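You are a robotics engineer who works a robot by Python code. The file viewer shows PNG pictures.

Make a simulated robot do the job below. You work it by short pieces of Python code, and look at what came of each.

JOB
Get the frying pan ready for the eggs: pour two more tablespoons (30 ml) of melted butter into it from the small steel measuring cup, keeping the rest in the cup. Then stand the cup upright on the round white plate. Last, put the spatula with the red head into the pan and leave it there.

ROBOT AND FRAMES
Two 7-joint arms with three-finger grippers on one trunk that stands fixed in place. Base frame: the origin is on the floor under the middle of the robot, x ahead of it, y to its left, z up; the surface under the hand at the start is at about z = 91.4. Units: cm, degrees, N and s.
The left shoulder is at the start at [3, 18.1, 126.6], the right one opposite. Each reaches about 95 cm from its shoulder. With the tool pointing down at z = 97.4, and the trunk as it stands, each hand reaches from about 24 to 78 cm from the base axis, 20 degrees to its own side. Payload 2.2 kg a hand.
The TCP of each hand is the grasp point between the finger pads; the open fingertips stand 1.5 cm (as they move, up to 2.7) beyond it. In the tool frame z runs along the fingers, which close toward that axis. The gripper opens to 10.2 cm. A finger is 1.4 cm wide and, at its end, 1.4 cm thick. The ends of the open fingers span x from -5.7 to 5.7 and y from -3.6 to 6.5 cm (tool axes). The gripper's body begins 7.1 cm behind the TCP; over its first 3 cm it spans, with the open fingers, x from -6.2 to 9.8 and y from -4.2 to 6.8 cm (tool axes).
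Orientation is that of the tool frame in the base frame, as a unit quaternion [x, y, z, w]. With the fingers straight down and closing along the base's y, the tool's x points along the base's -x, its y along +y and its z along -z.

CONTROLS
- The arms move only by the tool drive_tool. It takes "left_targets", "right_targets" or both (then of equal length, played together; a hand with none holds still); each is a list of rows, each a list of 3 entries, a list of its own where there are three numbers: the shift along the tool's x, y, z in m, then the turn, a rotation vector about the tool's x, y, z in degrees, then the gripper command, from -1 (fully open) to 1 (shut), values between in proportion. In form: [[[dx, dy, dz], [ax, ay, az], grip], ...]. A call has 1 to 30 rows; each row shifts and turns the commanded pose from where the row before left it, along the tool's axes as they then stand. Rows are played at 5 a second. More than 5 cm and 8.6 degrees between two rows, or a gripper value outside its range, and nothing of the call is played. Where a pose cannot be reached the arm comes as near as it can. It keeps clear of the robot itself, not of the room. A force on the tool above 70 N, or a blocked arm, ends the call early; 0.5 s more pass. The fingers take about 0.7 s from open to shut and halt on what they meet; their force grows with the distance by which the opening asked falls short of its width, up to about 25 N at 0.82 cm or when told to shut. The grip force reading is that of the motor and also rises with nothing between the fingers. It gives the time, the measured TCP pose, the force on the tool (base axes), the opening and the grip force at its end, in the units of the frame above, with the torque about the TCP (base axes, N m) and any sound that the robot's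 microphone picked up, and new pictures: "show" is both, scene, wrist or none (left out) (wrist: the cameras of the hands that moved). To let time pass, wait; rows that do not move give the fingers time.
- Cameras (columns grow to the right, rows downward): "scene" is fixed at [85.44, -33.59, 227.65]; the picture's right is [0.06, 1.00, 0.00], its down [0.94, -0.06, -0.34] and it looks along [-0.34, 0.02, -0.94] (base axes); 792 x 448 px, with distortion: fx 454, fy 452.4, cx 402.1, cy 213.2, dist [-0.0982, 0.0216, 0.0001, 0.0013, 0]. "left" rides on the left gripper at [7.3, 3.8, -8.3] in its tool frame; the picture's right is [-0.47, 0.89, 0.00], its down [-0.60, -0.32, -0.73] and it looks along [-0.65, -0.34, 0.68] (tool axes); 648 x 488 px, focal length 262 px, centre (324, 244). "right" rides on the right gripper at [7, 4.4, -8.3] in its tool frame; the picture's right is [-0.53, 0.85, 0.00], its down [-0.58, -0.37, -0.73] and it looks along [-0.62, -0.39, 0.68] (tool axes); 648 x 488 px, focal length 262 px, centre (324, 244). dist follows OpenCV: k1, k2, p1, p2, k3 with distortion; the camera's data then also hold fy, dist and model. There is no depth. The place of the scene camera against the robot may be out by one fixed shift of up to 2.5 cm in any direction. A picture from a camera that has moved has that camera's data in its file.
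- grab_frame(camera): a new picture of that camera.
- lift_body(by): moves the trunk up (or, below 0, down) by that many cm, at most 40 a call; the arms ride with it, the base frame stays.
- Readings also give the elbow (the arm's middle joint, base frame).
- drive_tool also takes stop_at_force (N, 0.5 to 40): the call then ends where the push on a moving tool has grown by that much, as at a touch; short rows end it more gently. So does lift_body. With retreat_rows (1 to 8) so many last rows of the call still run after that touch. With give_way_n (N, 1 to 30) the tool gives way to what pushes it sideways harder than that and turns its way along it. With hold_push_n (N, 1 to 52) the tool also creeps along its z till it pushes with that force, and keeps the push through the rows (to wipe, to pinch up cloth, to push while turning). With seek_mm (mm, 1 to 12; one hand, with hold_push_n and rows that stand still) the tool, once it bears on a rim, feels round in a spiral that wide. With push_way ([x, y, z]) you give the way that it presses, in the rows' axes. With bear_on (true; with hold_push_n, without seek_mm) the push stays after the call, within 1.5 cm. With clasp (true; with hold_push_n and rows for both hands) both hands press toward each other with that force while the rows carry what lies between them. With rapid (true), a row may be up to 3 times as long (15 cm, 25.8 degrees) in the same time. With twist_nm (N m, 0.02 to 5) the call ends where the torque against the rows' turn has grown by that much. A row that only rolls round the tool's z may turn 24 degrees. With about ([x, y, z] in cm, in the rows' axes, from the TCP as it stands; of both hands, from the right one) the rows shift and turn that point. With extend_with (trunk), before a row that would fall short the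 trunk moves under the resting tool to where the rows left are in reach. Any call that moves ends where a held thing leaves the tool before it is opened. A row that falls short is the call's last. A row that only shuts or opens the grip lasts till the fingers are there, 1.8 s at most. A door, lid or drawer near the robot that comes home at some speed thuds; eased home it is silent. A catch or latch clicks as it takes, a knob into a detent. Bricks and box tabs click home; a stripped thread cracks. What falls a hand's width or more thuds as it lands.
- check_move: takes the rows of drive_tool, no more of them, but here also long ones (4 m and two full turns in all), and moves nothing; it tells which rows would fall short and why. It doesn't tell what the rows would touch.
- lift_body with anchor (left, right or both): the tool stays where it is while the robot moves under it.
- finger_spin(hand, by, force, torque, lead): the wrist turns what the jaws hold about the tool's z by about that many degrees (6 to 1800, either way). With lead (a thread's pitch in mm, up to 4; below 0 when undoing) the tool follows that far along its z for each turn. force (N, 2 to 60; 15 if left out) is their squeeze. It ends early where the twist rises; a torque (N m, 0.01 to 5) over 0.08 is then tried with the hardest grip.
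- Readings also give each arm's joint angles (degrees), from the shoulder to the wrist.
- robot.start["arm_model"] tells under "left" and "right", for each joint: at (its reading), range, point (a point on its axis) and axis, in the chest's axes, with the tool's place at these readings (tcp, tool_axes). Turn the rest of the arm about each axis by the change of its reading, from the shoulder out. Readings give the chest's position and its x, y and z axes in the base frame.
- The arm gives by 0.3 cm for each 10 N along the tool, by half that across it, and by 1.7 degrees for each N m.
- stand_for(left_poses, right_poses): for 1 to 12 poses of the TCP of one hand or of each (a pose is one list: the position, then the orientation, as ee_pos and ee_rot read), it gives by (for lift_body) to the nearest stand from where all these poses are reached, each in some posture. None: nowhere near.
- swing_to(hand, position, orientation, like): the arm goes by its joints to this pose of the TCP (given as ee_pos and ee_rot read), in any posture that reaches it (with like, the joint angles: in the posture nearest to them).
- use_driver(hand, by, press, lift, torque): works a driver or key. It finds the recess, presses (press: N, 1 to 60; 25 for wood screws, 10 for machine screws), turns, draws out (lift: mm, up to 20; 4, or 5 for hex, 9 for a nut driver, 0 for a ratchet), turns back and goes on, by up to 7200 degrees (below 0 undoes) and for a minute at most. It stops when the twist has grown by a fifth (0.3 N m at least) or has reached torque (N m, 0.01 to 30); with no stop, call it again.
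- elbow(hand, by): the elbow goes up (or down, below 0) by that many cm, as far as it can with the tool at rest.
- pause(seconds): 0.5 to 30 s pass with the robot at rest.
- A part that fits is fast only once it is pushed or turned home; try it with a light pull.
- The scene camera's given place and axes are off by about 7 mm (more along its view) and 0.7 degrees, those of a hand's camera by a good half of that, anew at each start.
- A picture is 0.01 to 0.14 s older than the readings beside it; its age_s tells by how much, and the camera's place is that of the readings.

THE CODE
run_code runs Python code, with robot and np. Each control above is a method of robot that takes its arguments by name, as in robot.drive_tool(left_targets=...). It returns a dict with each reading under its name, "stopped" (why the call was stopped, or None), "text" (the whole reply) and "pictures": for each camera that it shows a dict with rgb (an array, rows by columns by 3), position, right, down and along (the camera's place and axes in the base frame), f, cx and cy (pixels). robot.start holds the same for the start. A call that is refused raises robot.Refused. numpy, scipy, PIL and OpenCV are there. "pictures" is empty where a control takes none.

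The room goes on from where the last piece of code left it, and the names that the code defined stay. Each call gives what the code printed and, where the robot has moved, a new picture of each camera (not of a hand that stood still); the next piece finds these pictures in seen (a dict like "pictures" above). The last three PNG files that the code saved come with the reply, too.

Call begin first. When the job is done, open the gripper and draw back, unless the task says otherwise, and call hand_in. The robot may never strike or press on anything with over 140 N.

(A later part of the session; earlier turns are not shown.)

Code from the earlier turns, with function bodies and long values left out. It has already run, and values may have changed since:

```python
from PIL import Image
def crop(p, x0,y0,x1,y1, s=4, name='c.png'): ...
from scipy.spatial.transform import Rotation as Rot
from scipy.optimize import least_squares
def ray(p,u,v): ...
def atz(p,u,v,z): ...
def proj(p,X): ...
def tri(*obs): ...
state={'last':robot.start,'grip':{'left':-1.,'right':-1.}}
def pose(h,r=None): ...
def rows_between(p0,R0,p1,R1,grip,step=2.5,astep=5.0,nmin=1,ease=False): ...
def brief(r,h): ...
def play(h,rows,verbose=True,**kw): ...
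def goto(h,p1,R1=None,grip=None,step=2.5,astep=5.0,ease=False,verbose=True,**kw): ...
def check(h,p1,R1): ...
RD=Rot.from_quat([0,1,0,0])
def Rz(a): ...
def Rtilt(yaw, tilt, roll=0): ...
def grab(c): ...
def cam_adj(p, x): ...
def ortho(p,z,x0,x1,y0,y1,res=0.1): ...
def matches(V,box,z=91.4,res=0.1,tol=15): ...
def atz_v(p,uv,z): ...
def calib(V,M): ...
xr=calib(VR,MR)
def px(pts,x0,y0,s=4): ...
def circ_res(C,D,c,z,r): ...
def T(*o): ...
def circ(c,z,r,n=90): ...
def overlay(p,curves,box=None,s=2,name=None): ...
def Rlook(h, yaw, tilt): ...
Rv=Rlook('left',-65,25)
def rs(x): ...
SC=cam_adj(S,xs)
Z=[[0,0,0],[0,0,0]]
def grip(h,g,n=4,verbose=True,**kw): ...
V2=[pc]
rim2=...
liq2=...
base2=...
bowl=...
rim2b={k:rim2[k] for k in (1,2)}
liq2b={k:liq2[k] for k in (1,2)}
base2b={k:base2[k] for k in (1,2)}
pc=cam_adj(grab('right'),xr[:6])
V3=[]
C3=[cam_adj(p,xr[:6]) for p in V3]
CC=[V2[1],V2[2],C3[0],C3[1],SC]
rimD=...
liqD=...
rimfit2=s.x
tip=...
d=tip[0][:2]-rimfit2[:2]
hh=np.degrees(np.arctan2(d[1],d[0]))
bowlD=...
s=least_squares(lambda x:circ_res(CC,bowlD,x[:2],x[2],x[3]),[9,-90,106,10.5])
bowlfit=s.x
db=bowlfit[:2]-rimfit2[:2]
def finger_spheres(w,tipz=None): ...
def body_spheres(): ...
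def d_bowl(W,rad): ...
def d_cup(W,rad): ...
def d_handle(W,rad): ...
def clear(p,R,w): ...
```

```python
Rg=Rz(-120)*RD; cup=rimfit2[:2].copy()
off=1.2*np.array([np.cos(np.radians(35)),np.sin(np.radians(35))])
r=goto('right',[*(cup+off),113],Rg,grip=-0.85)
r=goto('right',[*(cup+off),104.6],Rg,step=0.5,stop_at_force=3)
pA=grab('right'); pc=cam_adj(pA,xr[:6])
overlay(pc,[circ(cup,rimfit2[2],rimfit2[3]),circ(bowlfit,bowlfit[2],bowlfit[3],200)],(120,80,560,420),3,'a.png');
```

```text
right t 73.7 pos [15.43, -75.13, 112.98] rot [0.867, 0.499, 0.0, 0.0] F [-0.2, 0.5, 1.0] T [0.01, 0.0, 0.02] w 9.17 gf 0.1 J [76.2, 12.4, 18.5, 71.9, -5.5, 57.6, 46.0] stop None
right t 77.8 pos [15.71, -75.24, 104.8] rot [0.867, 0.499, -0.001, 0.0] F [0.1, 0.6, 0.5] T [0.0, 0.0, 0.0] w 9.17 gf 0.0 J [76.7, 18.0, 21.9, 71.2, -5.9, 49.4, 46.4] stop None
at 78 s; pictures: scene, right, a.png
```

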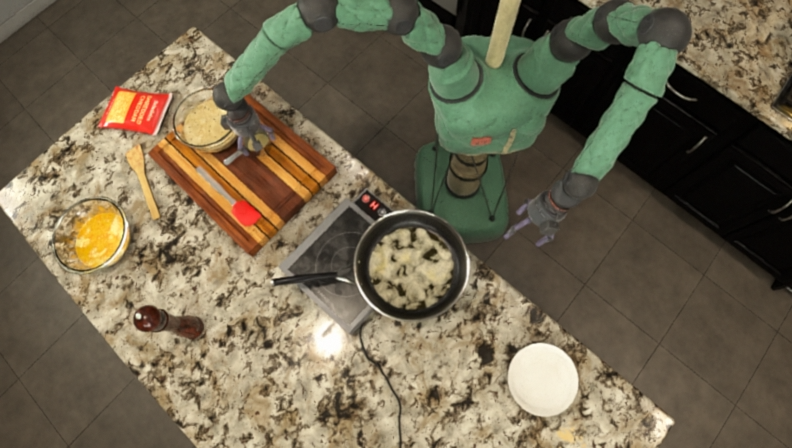

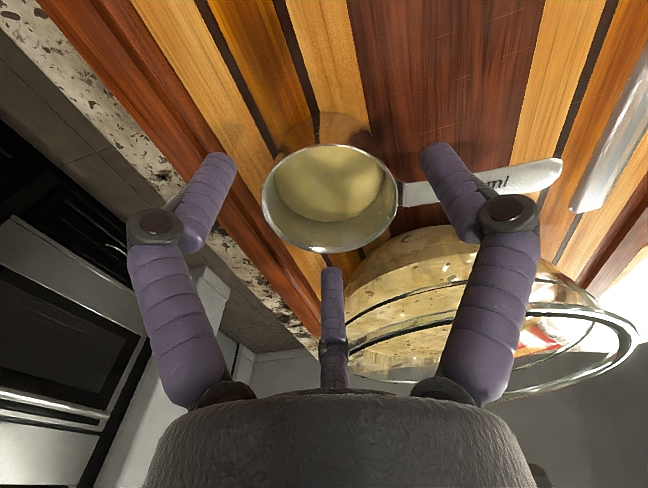

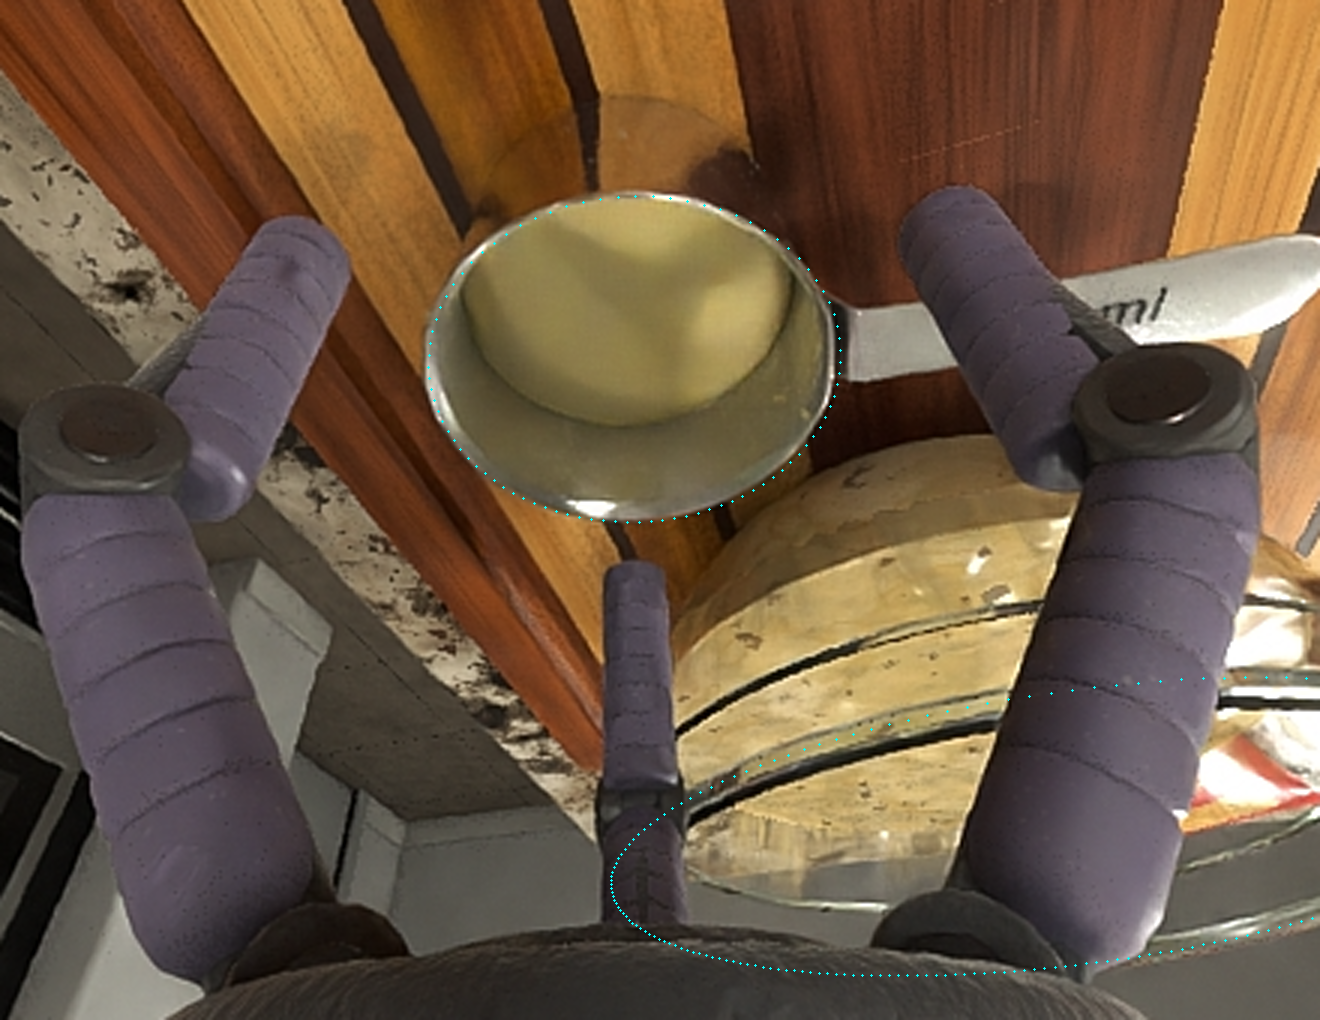

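```python
rA={0:px([(425,360),(465,250),(550,203),(635,191),(730,210),(800,262),(836,345),(800,445),(720,502),(630,521),(530,502),(455,440)],120,80,3)}
s=least_squares(lambda x:circ_res([pc],rA,x[:2],x[2],3.96),[15,-76,101.5]); print(s.x,np.std(s.fun)); cupA=s.x
r=goto('right',[*cupA[:2],103.7],Rg,step=0.3,stop_at_force=2.5)
pA=grab('right'); pc=cam_adj(pA,xr[:6])
p,R=pose('right'); FS=finger_spheres(9.17)
tips=np.array([p+R.apply([5.3*np.cos(np.radians(a)),5.3*np.sin(np.radians(a)),0]) for a in (90,210,330)])
overlay(pc,[circ(cupA,cupA[2],3.96)]+[circ(t,cupA[2],0.7,20) for t in tips],(120,80,560,420),3,'a.png');
```

```text
[ 14.64 -75.74 101.58] 0.7029115669276101
right t 79.4 pos [14.59, -75.58, 103.7] rot [0.867, 0.499, -0.001, 0.0] F [0.9, 0.3, 0.8] T [-0.02, -0.03, 0.0] w 9.17 gf 0.0 J [78.1, 19.3, 22.0, 70.5, -5.4, 48.5, 44.8] stop None
at 79 s; pictures: scene, right, a.png
```

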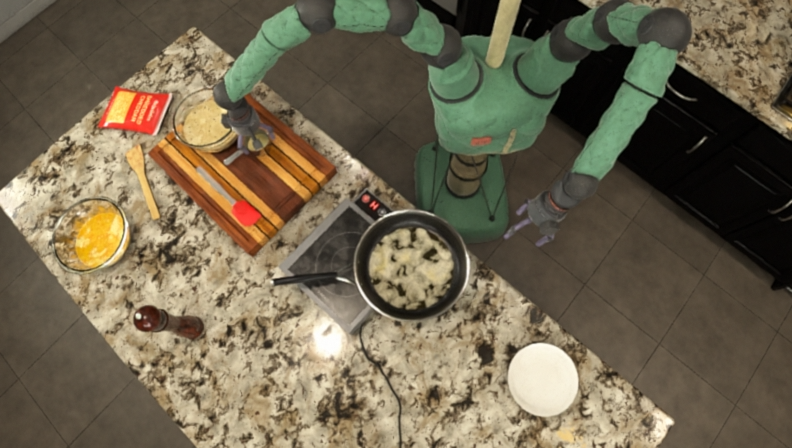

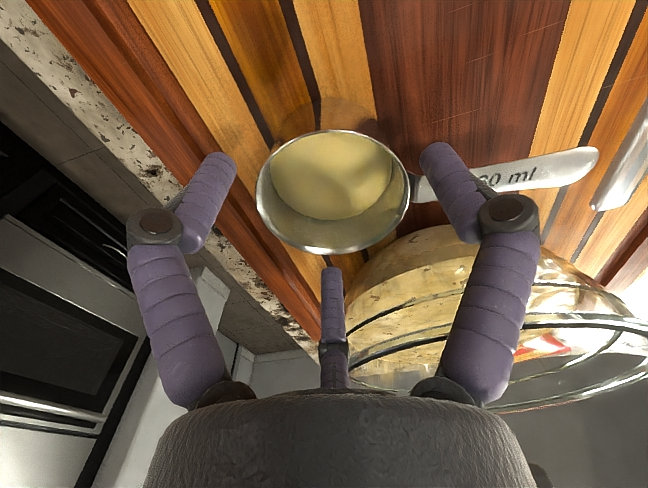

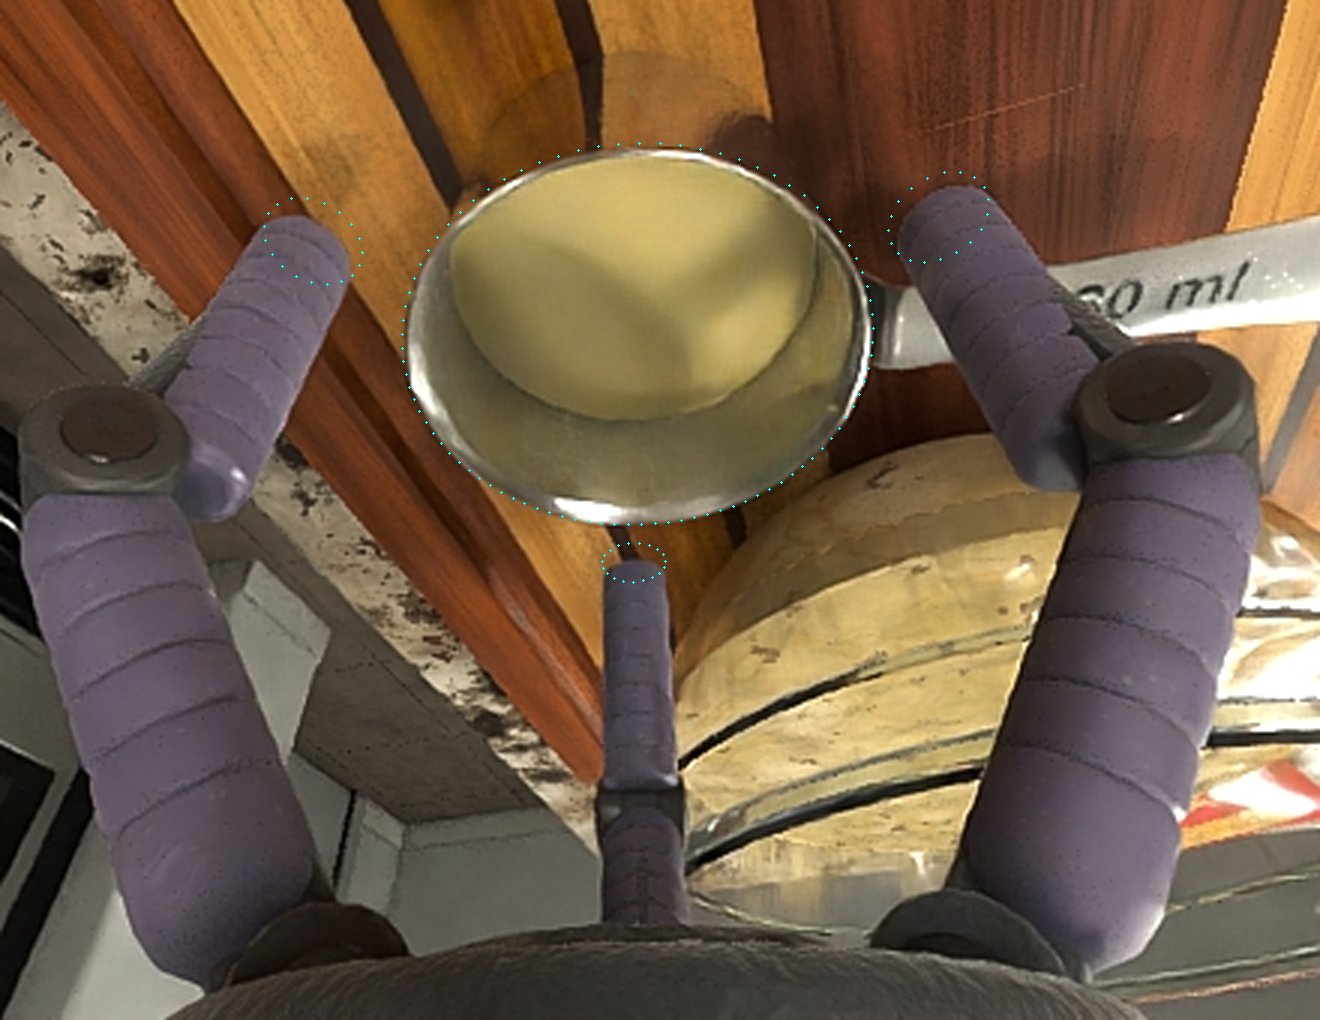

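```python
r=play('right',[[[0,0,0.003],[0,0,0],-0.85]]*8,stop_at_force=2.5)
pB=grab('right')
if not r['stopped']:
    r=play('right',[Z+[float(g)] for g in (-0.78,-0.72,-0.66,-0.6,-0.55,-0.5,-0.45,-0.4,-0.35,-0.3,-0.3,-0.3,-0.3)])
pC=grab('right')
crop(pB,120,80,560,420,3,'a.png');crop(pC,120,80,560,420,3,'b.png')
```

```text
right t 81.4 pos [14.67, -75.66, 101.17] rot [0.867, 0.499, -0.001, 0.0] F [1.4, 0.2, -0.3] T [0.0, 0.03, 0.0] w 9.17 gf 0.0 J [78.2, 21.4, 22.8, 69.8, -5.5, 46.5, 45.0] stop None
right t 84.8 pos [14.69, -75.72, 101.34] rot [0.865, 0.502, 0.0, 0.001] F [-0.1, 1.6, 2.9] T [-0.07, -0.04, -0.03] w 7.48 gf 24.0 J [78.2, 21.4, 22.8, 69.8, -5.5, 46.4, 44.6] stop None
at 85 s; pictures: scene, right, a.png, b.png
```

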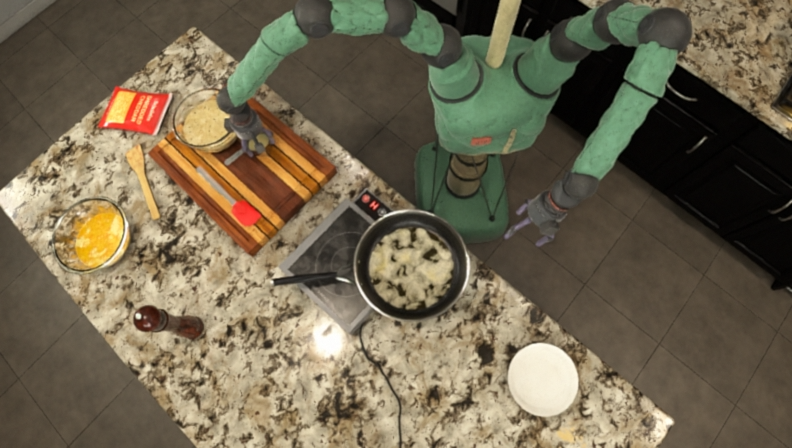

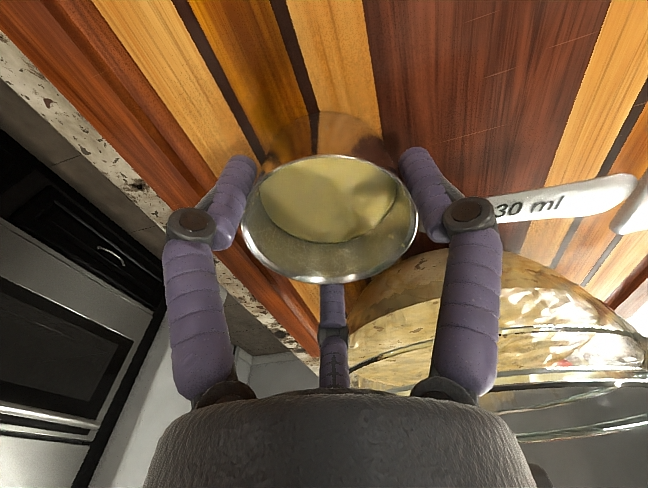

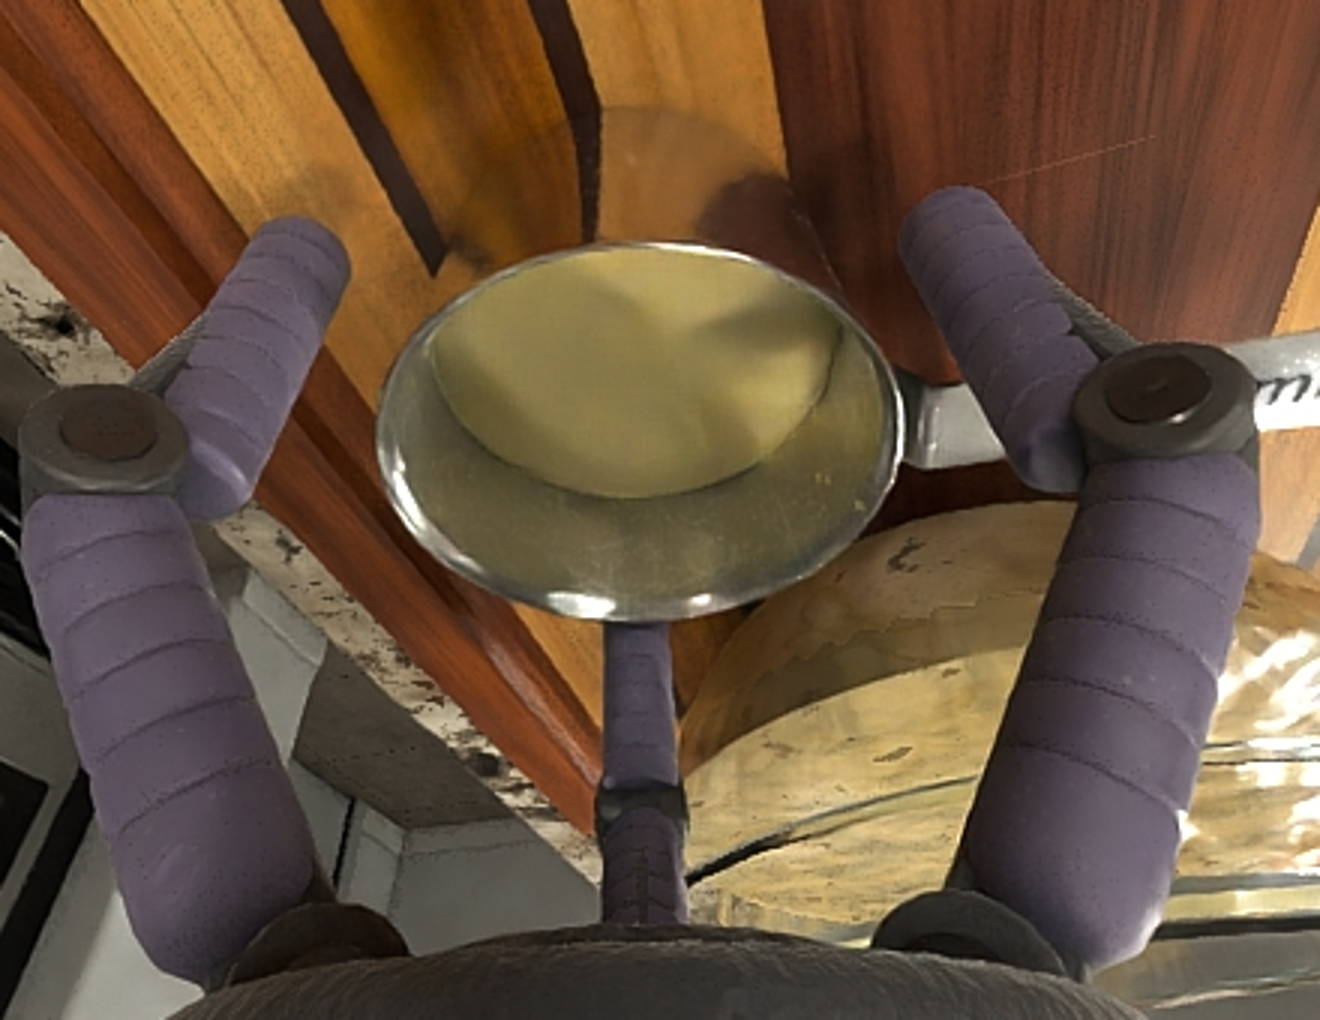

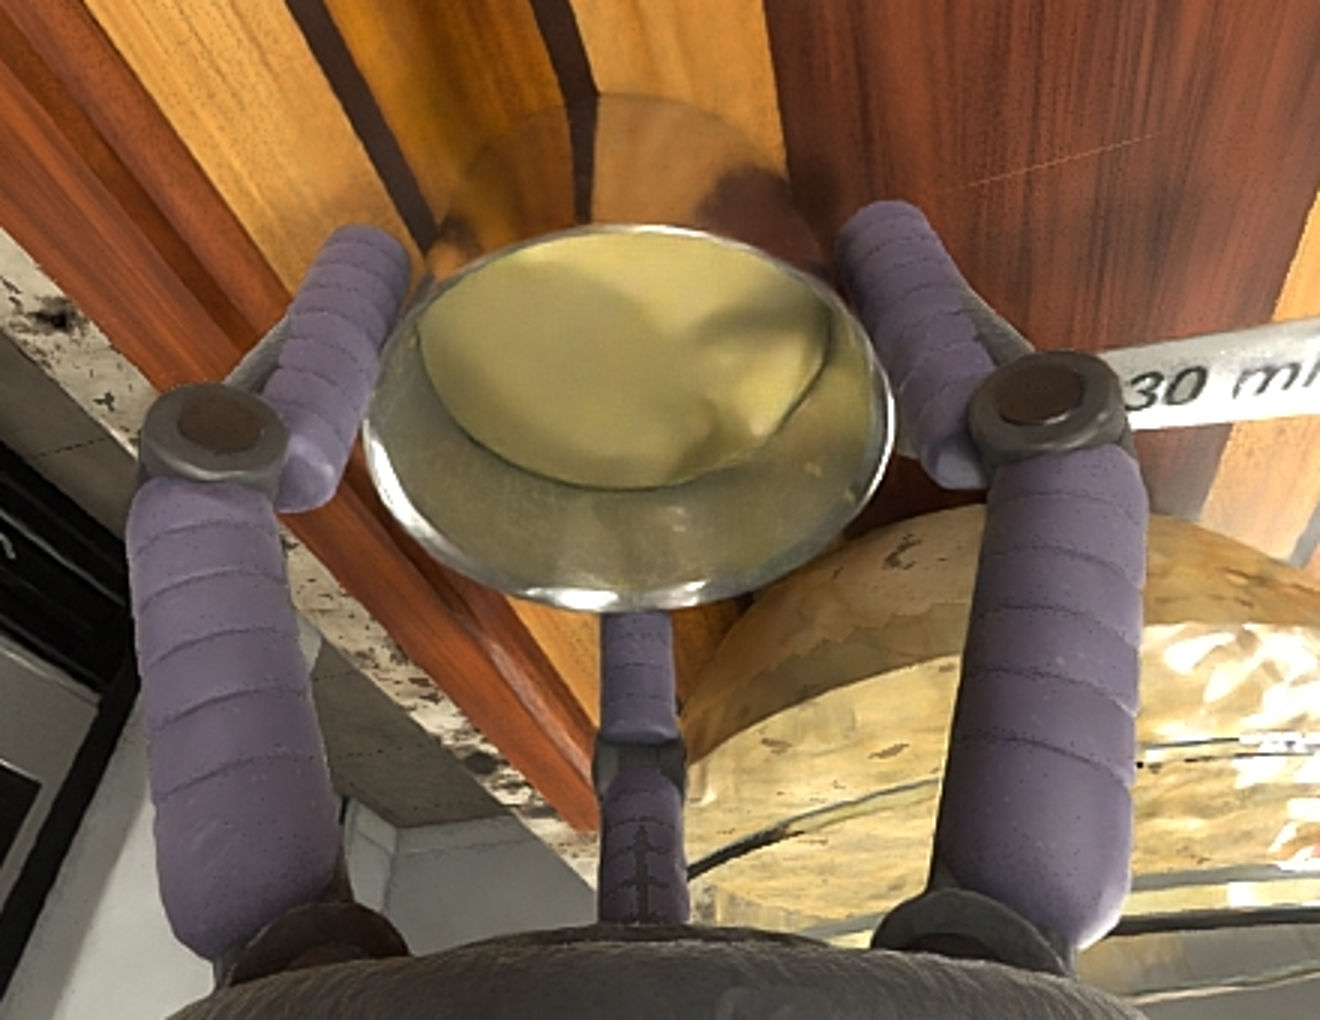

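```python
p,R=pose('right')
r=goto('right',p+[0.3,0.6,1.5],Rg,step=0.4,ease=True)
r=goto('right',p+[3,6,4],Rg,step=1.2,ease=True)
r=goto('right',p+[6,12,14],Rg,step=2,ease=True)
r=robot.pause(seconds=2); state['last']=r; print(r['right_mean force'])
pD=grab('right'); crop(pD,120,80,560,420,3,'a.png')
```

```text
right t 87.2 pos [14.92, -74.99, 102.79] rot [0.866, 0.5, 0.003, -0.002] F [0.2, 0.4, -2.2] T [0.03, 0.0, 0.02] w 7.48 gf 24.3 J [77.8, 19.1, 22.8, 71.4, -5.3, 47.2, 45.2] stop None
right t 89.7 pos [17.84, -69.9, 105.23] rot [0.866, 0.499, -0.001, 0.004] F [-0.2, -0.1, -0.6] T [0.03, 0.0, 0.01] w 7.48 gf 24.3 J [73.1, 9.7, 25.9, 80.8, -8.2, 44.1, 51.9] stop None
right t 92.5 pos [20.63, -63.86, 115.5] rot [0.866, 0.5, 0.0, -0.002] F [0.7, 0.4, -0.7] T [0.03, 0.05, 0.02] w 7.48 gf 24.8 J [65.8, -4.4, 24.1, 90.0, -10.2, 52.3, 59.2] stop None
[-0.07, -0.01, -1.33]
at 94 s; pictures: scene, right, a.png
```

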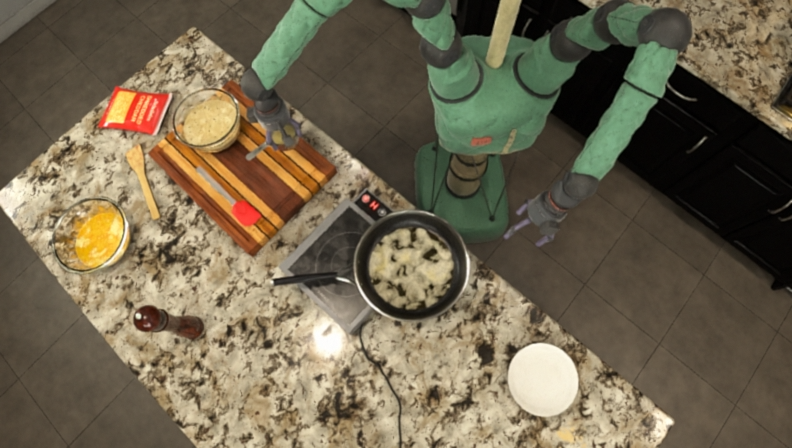

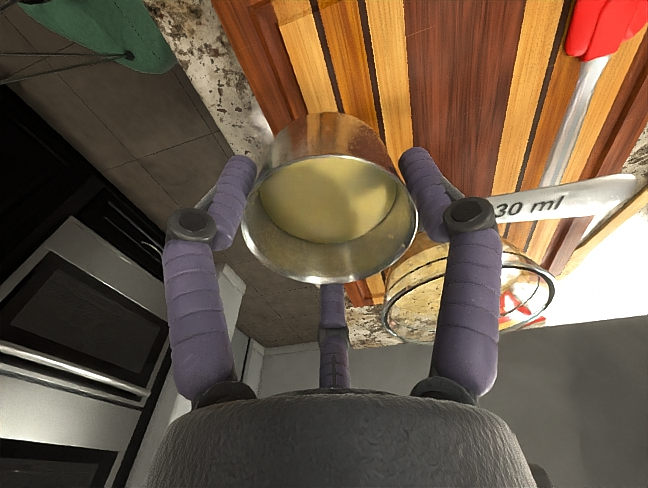

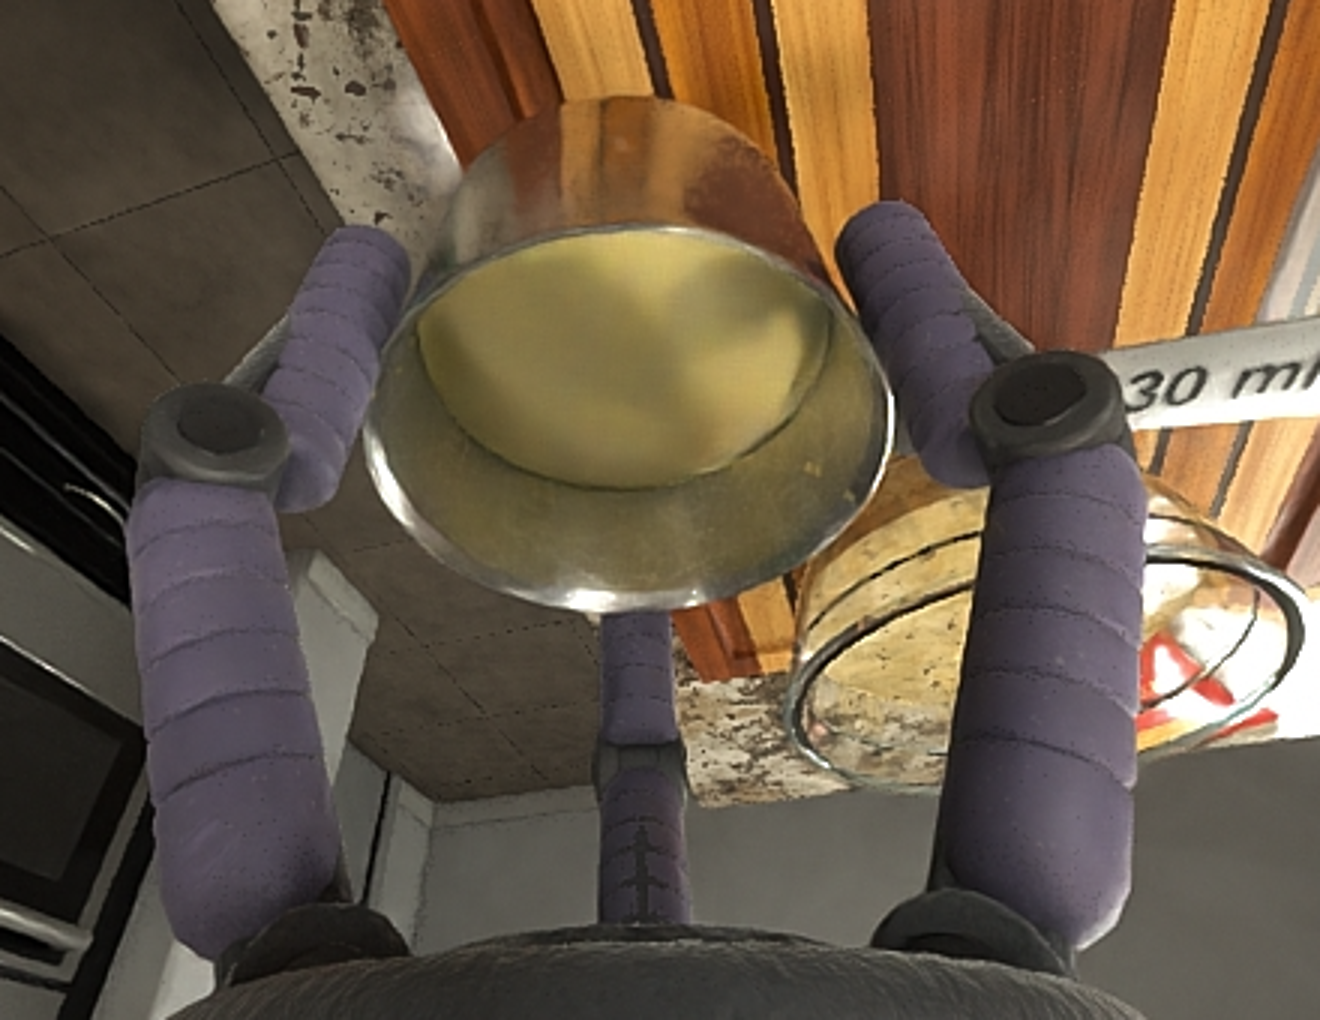

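```python
Rp=Rz(-15)*RD
PU=np.array([57.0,-28.5,115.0])
print(check('right',PU,Rp))
r=goto('left',[52,6,116],Rv)
r=goto('right',[40,-44,117],Rz(-65)*RD,step=2.5,astep=5,ease=True)
r=goto('right',PU,Rp,step=2.5,astep=5,ease=True)
print(check('right',[57,-28.5,110],Rp*Rot.from_euler('x',-50,degrees=True)), (Rp*Rot.from_euler('x',-50,degrees=True)).apply([0,-1,0]))
print(check('right',[69,-4,97.3],Rz(102)*RD))
```

```text
every row is in reach
left t 95.6 pos [52.1, 5.89, 116.12] rot [0.315, 0.924, -0.156, 0.15] F [0.3, 0.1, 0.1] T [-0.01, 0.02, -0.02] w 9.97 gf 0.0 J [-8.5, 20.3, 9.7, 108.1, 2.6, 31.2, -33.2] stop None
right t 100.1 pos [39.89, -43.81, 116.92] rot [0.537, 0.844, -0.003, -0.002] F [-0.8, 0.2, -1.4] T [-0.01, 0.03, 0.0] w 7.48 gf 24.5 J [27.7, -4.7, 27.3, 95.7, -22.3, 54.2, 49.2] stop None
right t 103.8 pos [56.96, -28.27, 115.13] rot [0.131, 0.991, 0.001, 0.002] F [0.3, 0.0, -1.5] T [0.0, 0.0, 0.0] w 7.48 gf 24.3 J [5.9, 20.0, 23.6, 76.4, -23.1, 59.6, 20.9] stop None
every row is in reach [-0.17 -0.62 -0.77]
every row is in reach
at 104 s; pictures: scene, right, left
```

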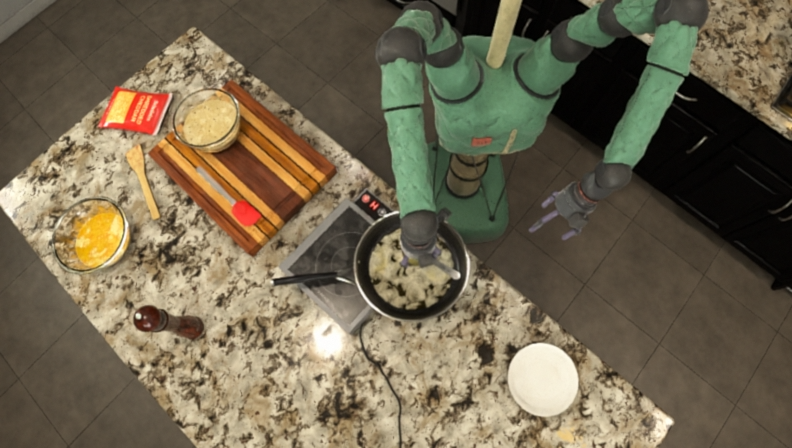

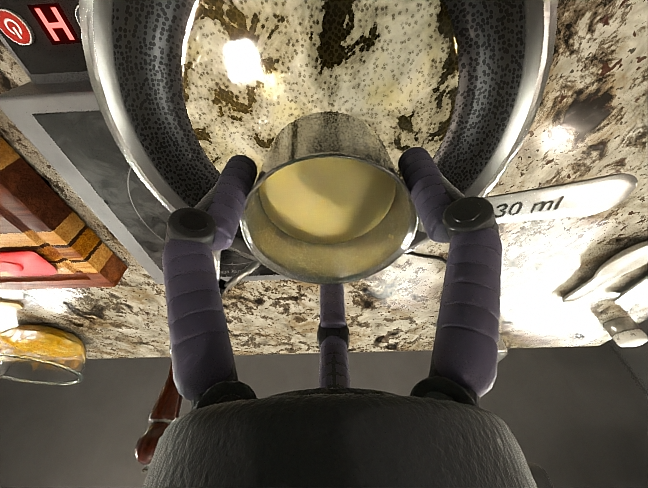

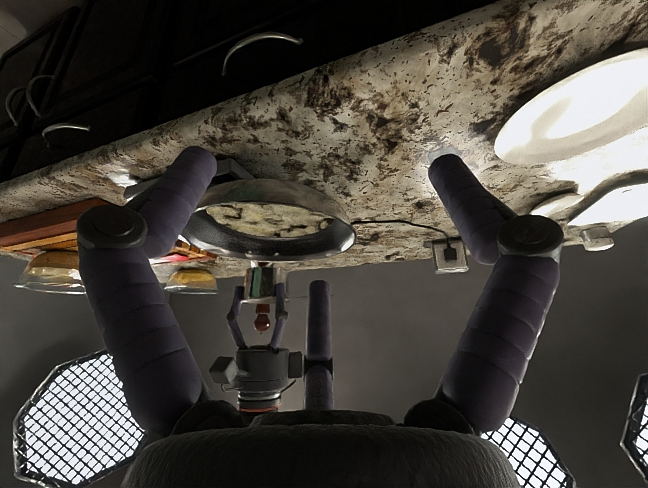

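```python
Rp=Rz(-45)*RD
r=goto('right',PU,Rp,astep=5,ease=True)
Rv2=Rlook('left',-45,45)
PL=np.array([44.5,-15.5,113.0])
print(check('left',PL,Rv2))
r=goto('left',[46,-4,116],Rv2)
r=goto('left',PL,Rv2,step=1,stop_at_force=4)
r=robot.pause(seconds=1); state['last']=r
L0=grab('left'); R0=grab('right'); st0=r
def cropr(p,x0,y0,x1,y1,s,name):
    Image.fromarray(p['rgb'][y0:y1,x0:x1]).resize(((x1-x0)*s,(y1-y0)*s),Image.BICUBIC).rotate(180).save(name)
crop(L0,230,180,420,340,6,'a.png'); crop(R0,230,100,430,295,6,'b.png')
```

```text
right t 106.3 pos [57.1, -28.74, 114.94] rot [0.38, 0.925, 0.001, -0.001] F [0.3, -0.6, -2.0] T [0.0, -0.01, 0.01] w 7.48 gf 24.0 J [6.3, 19.7, 24.8, 75.2, -23.0, 60.1, 50.0] stop None
every row is in reach
left t 108.1 pos [46.05, -4.05, 116.02] rot [0.138, 0.914, -0.226, 0.308] F [0.5, 0.3, 0.7] T [0.01, 0.0, 0.0] w 9.97 gf 0.0 J [-21.3, -16.7, 63.0, 99.2, 56.7, 1.8, -57.8] stop None
left t 113.5 pos [44.26, -15.65, 112.84] rot [0.139, 0.914, -0.225, 0.308] F [-0.4, -0.5, 0.2] T [-0.01, 0.03, 0.01] w 9.97 gf 0.1 J [-36.6, -8.1, 73.7, 84.0, 70.5, -7.3, -58.7] stop None
at 114 s; pictures: scene, right, left, a.png, b.png
```

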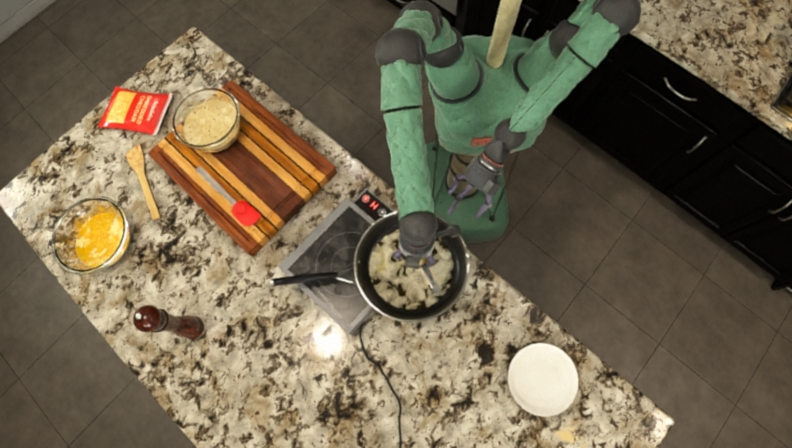

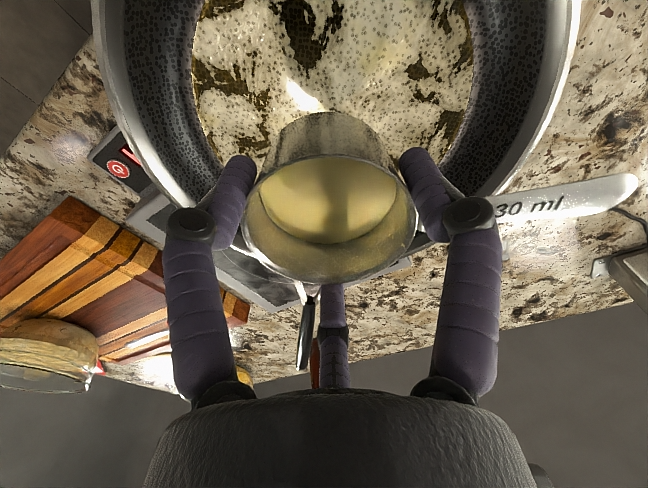

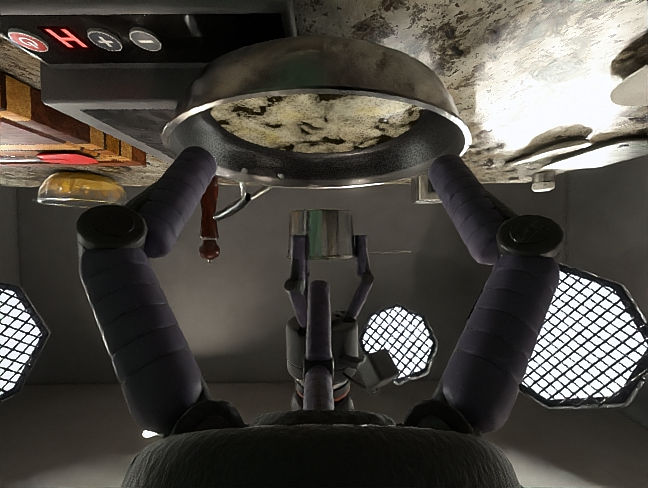

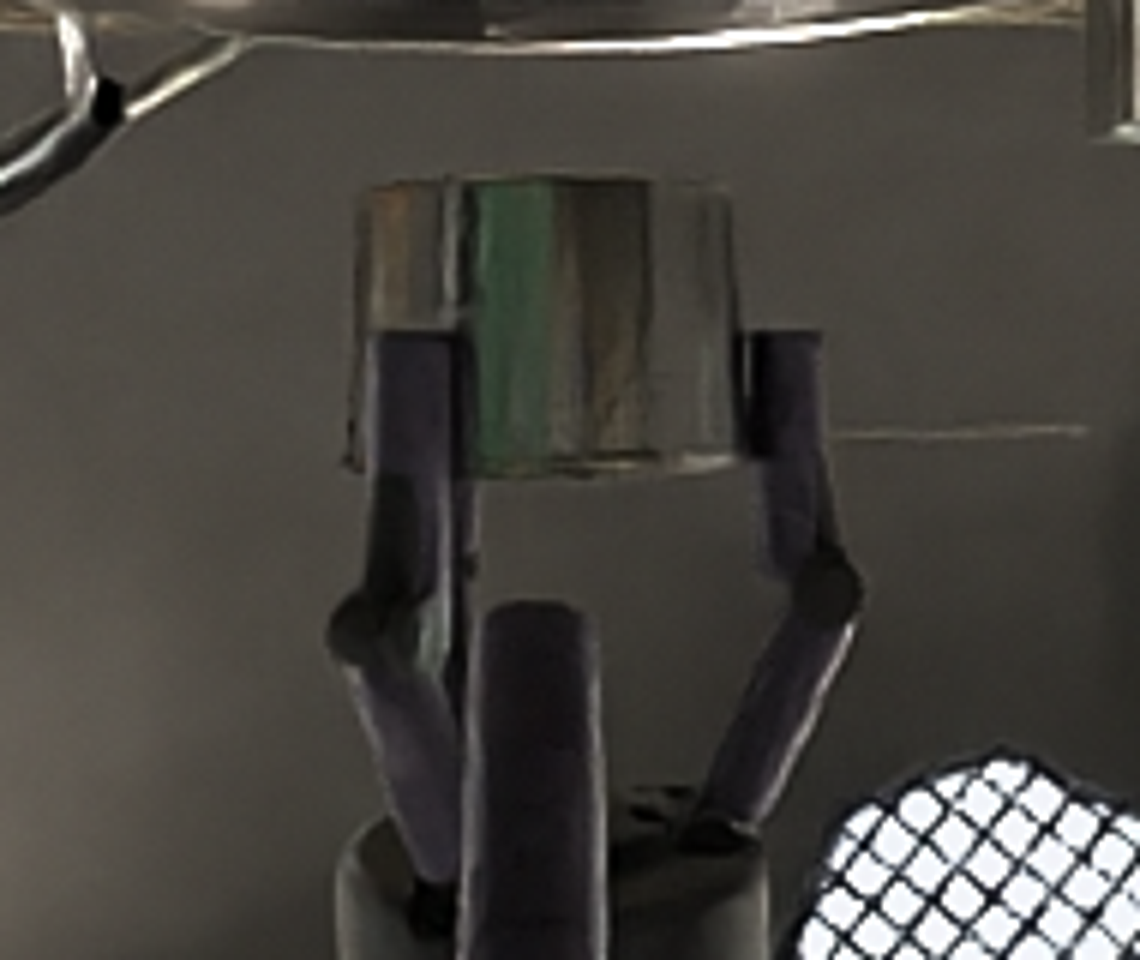

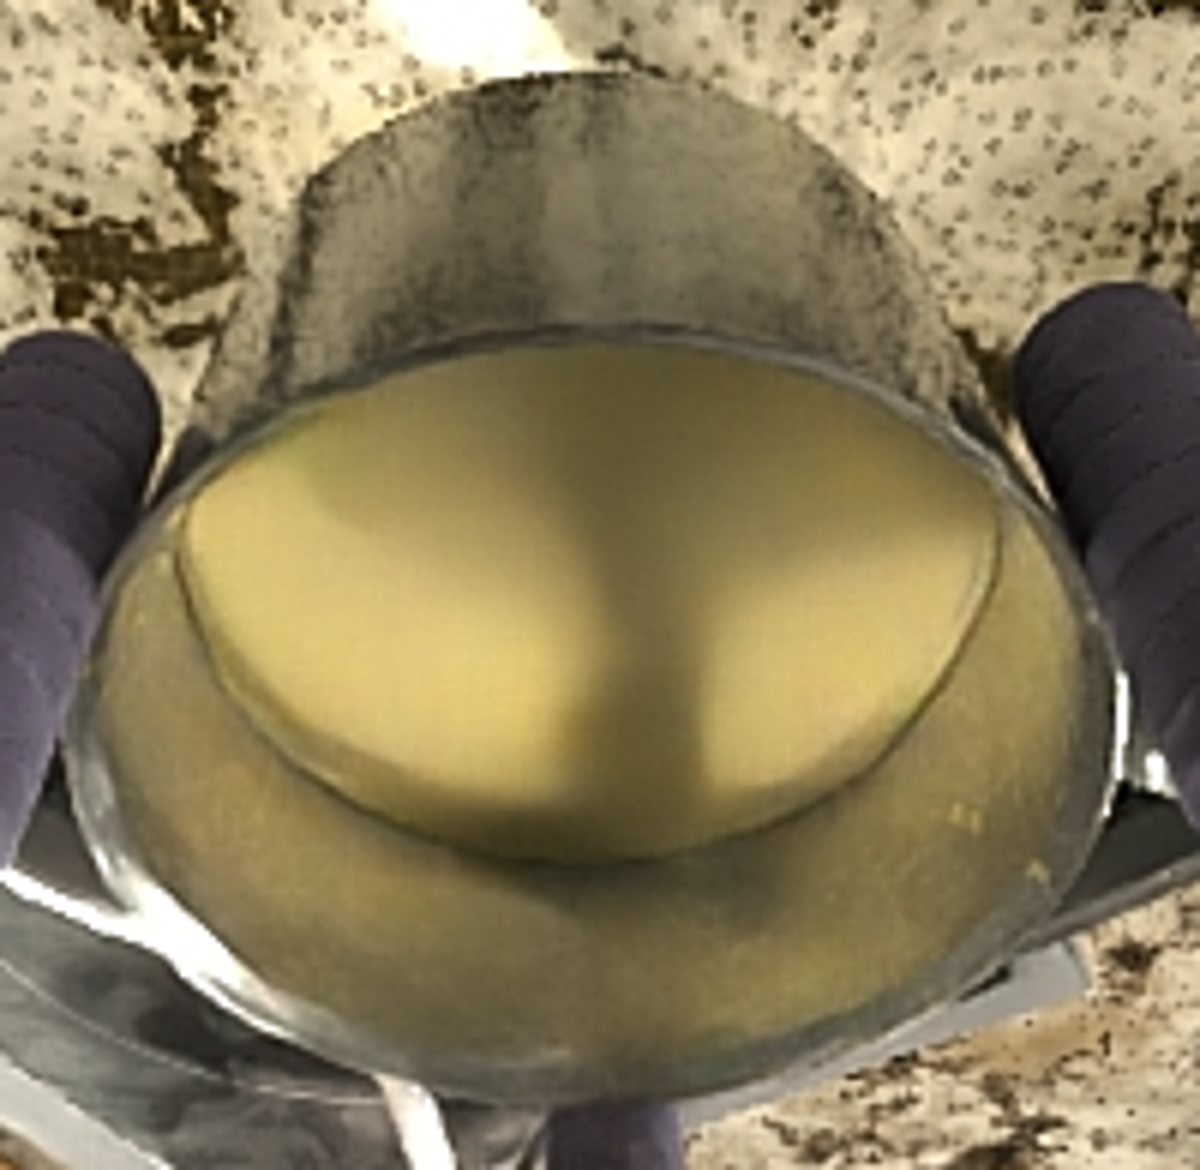

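```python
# hand camera in the tool frame (mean of the views), with the calibrated mount
def cam_tool(pic,r,h,x):
    c=cam_adj(pic,x); p,R=pose(h,r); q=dict(c)
    q['position']=R.inv().apply(c['position']-p)
    for k in ('right','down','along'): q[k]=R.inv().apply(c[k])
    return q
CT=cam_tool(R0,st0,'right',xr[:6]); print(CT['position'],CT['right'],CT['down'],CT['along'])
def curve_res(c,W,uv):
    q=proj(c,W); o=[]
    for a in uv:
        k=np.argmin(np.linalg.norm(q[:-1]-a,axis=1)); tg=q[k+1]-q[k]; tg/=np.linalg.norm(tg)
        o.append(tg[0]*(a-q[k])[1]-tg[1]*(a-q[k])[0])
    return np.array(o)
def cupcirc(x,depth,r,n=720,a0=0,a1=360):
    t=np.radians(np.linspace(a0,a1,n)); Rr_=Rot.from_rotvec(np.radians([x[3],x[4],0]))
    return x[:3]+Rr_.apply(np.stack([r*np.cos(t),r*np.sin(t),np.full(n,depth)],1))
rimH=px([(62,740),(100,590),(190,475),(330,385),(480,335),(620,322),(780,345),(930,412),(1050,512),(1115,640),(1130,730),(1095,850),(1010,958),(860,1050),(640,1103),(450,1095),(280,1035),(140,935),(85,840)],230,100,6)
liqH=px([(179,545),(195,620),(245,715),(330,795),(450,848),(590,866),(720,848),(830,800),(920,715),(980,615),(1000,540)],230,100,6)
baseH=px([(310,182),(400,118),(500,82),(600,71),(700,86),(800,128),(870,190)],230,100,6)
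def f(x): return np.concatenate([curve_res(CT,cupcirc(x,0,3.96),rimH),curve_res(CT,cupcirc(x,x[5],x[6]),liqH),curve_res(CT,cupcirc(x,x[7],3.5),baseH),x[3:5]/1.0])
s=least_squares(f,[0,0,-0.2,0,0,2.85,3.6,5.4]); print(np.round(s.x,3),np.std(s.fun)); XH=s.x
def vol_tilt(th,rb=3.48,rt=3.72,H=5.3,lipr=3.85):
    z=(np.arange(400)+.5)/400*H; r=rb+(rt-rb)*z/H
    # liquid where z + ... below plane through lip
    x0=lipr-(H-z)/np.tan(np.radians(th))
    c=np.clip(x0/r,-1,1); A=r*r*(np.arccos(c)-c*np.sqrt(1-c*c)); return A.sum()*H/400
def vol_depth(d,rb=3.48,rt=3.72,H=5.3):
    h=H-d; r=rb+(rt-rb)*h/H; return np.pi*h/3*(rb*rb+rb*r+r*r)
print('cap',vol_depth(0),'V0',vol_depth(XH[5]))
for th in range(32,52,2): print(th,round(vol_tilt(th),1))
CTi=dict(CT); overlay(CTi,[cupcirc(XH,0,3.96,120),cupcirc(XH,XH[5],XH[6],120),cupcirc(XH,XH[7],3.5,120)],(230,100,430,295),6,'a.png');
```

```text
[ 7.26  4.21 -8.68] [-0.53  0.85 -0.  ] [-0.57 -0.37 -0.73] [-0.62 -0.39  0.68]
[-0.06 -0.12 -0.19  0.34 -0.11  2.76  3.56  5.2 ] 0.4328542943314855
cap 215.86963830688305 V0 99.68812535819043
32 115.6
34 108.0
36 100.1
38 92.1
40 84.3
42 76.9
44 70.0
46 63.6
48 57.5
50 51.9
at 114 s; pictures: a.png
```

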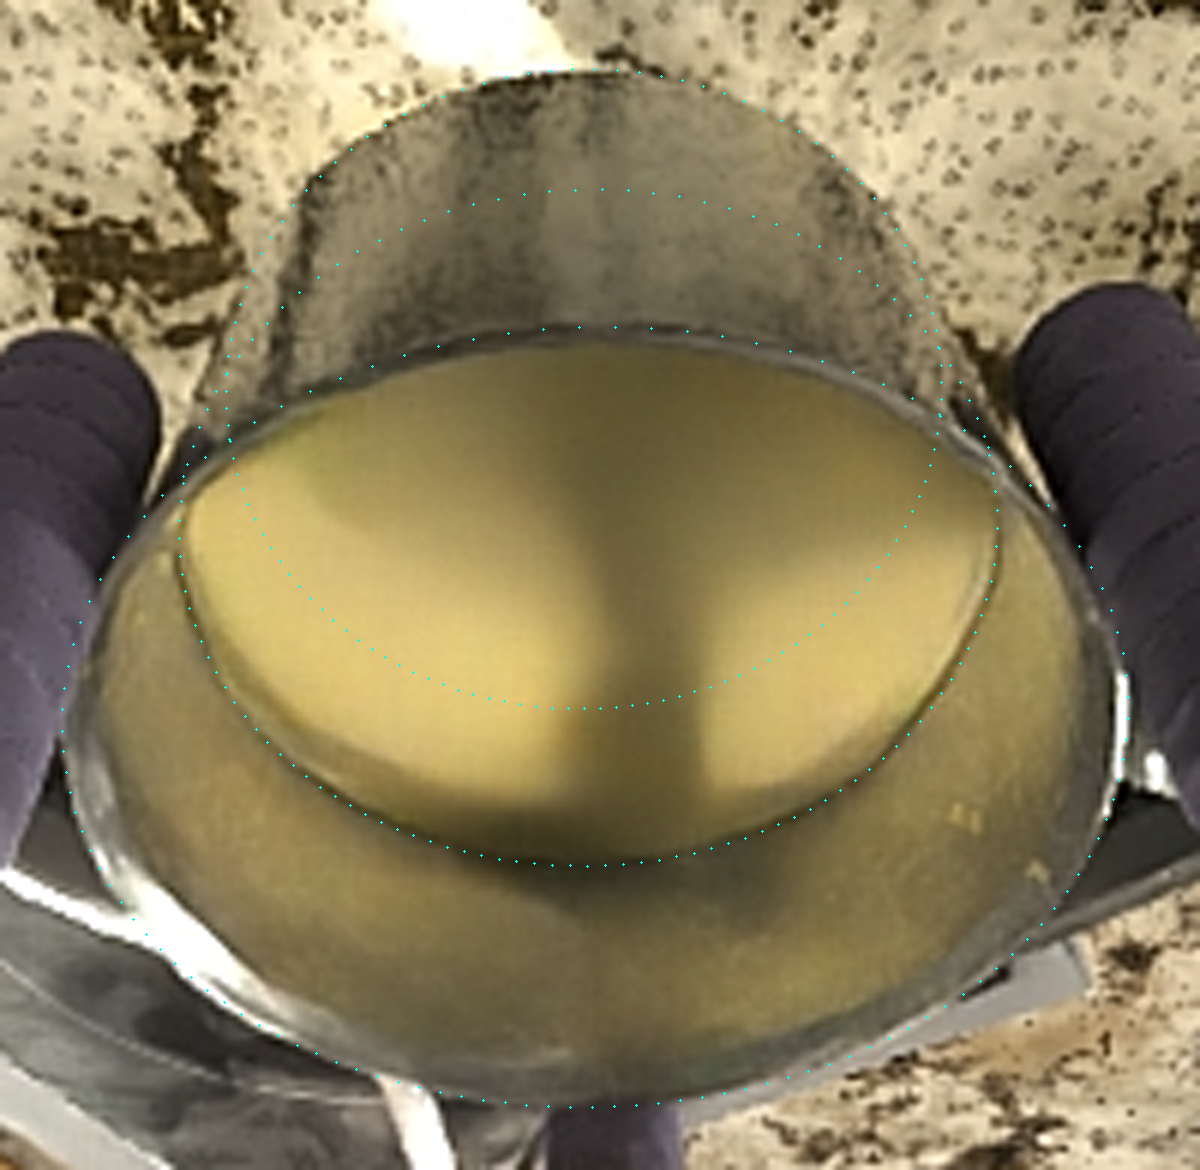

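```python
r=robot.pause(seconds=15); state['last']=r; W0=r['right_mean force']; print(W0)
LIP=np.array([-0.06,-4.02,-0.19])
LW=np.array([56.0,-31.0,107.0])
def pour_pose(th,lw=None):
    R=Rp*Rot.from_euler('x',-th,degrees=True); return (LW if lw is None else lw)-R.apply(LIP),R
def tilt_now():
    p,R=pose('right'); return np.degrees(np.arccos(-R.apply([0,0,1])[2])), p+R.apply(LIP)
r=goto('right',*pour_pose(25,LW+[0,0,2]),step=1.5,astep=3,ease=True)
r=goto('right',*pour_pose(33),step=0.6,astep=1.5,ease=True)
r=robot.pause(seconds=1); state['last']=r; print(tilt_now())
a=grab('right');b=grab('left')
crop(a,200,80,460,310,5,'a.png'); cropr(b,160,60,480,340,4,'b.png')
```

```text
[-0.03, 0.02, -1.43]
right t 132.8 pos [58.38, -28.32, 110.53] rot [0.374, 0.902, 0.198, 0.084] F [0.3, 0.6, -1.7] T [-0.06, 0.03, 0.03] w 7.48 gf 24.1 J [16.2, 14.7, 30.4, 82.6, 4.9, 34.9, 22.1] stop None
right t 135.2 pos [58.46, -28.5, 109.17] rot [0.367, 0.886, 0.261, 0.108] F [0.6, 0.2, -1.0] T [-0.05, 0.01, -0.01] w 7.48 gf 23.9 J [20.2, 13.7, 33.9, 83.1, 22.6, 31.2, 3.1] stop None
(np.float64(32.82339079313631), array([ 56.04, -31.  , 107.14]))
at 136 s; pictures: scene, right, a.png, b.png
```

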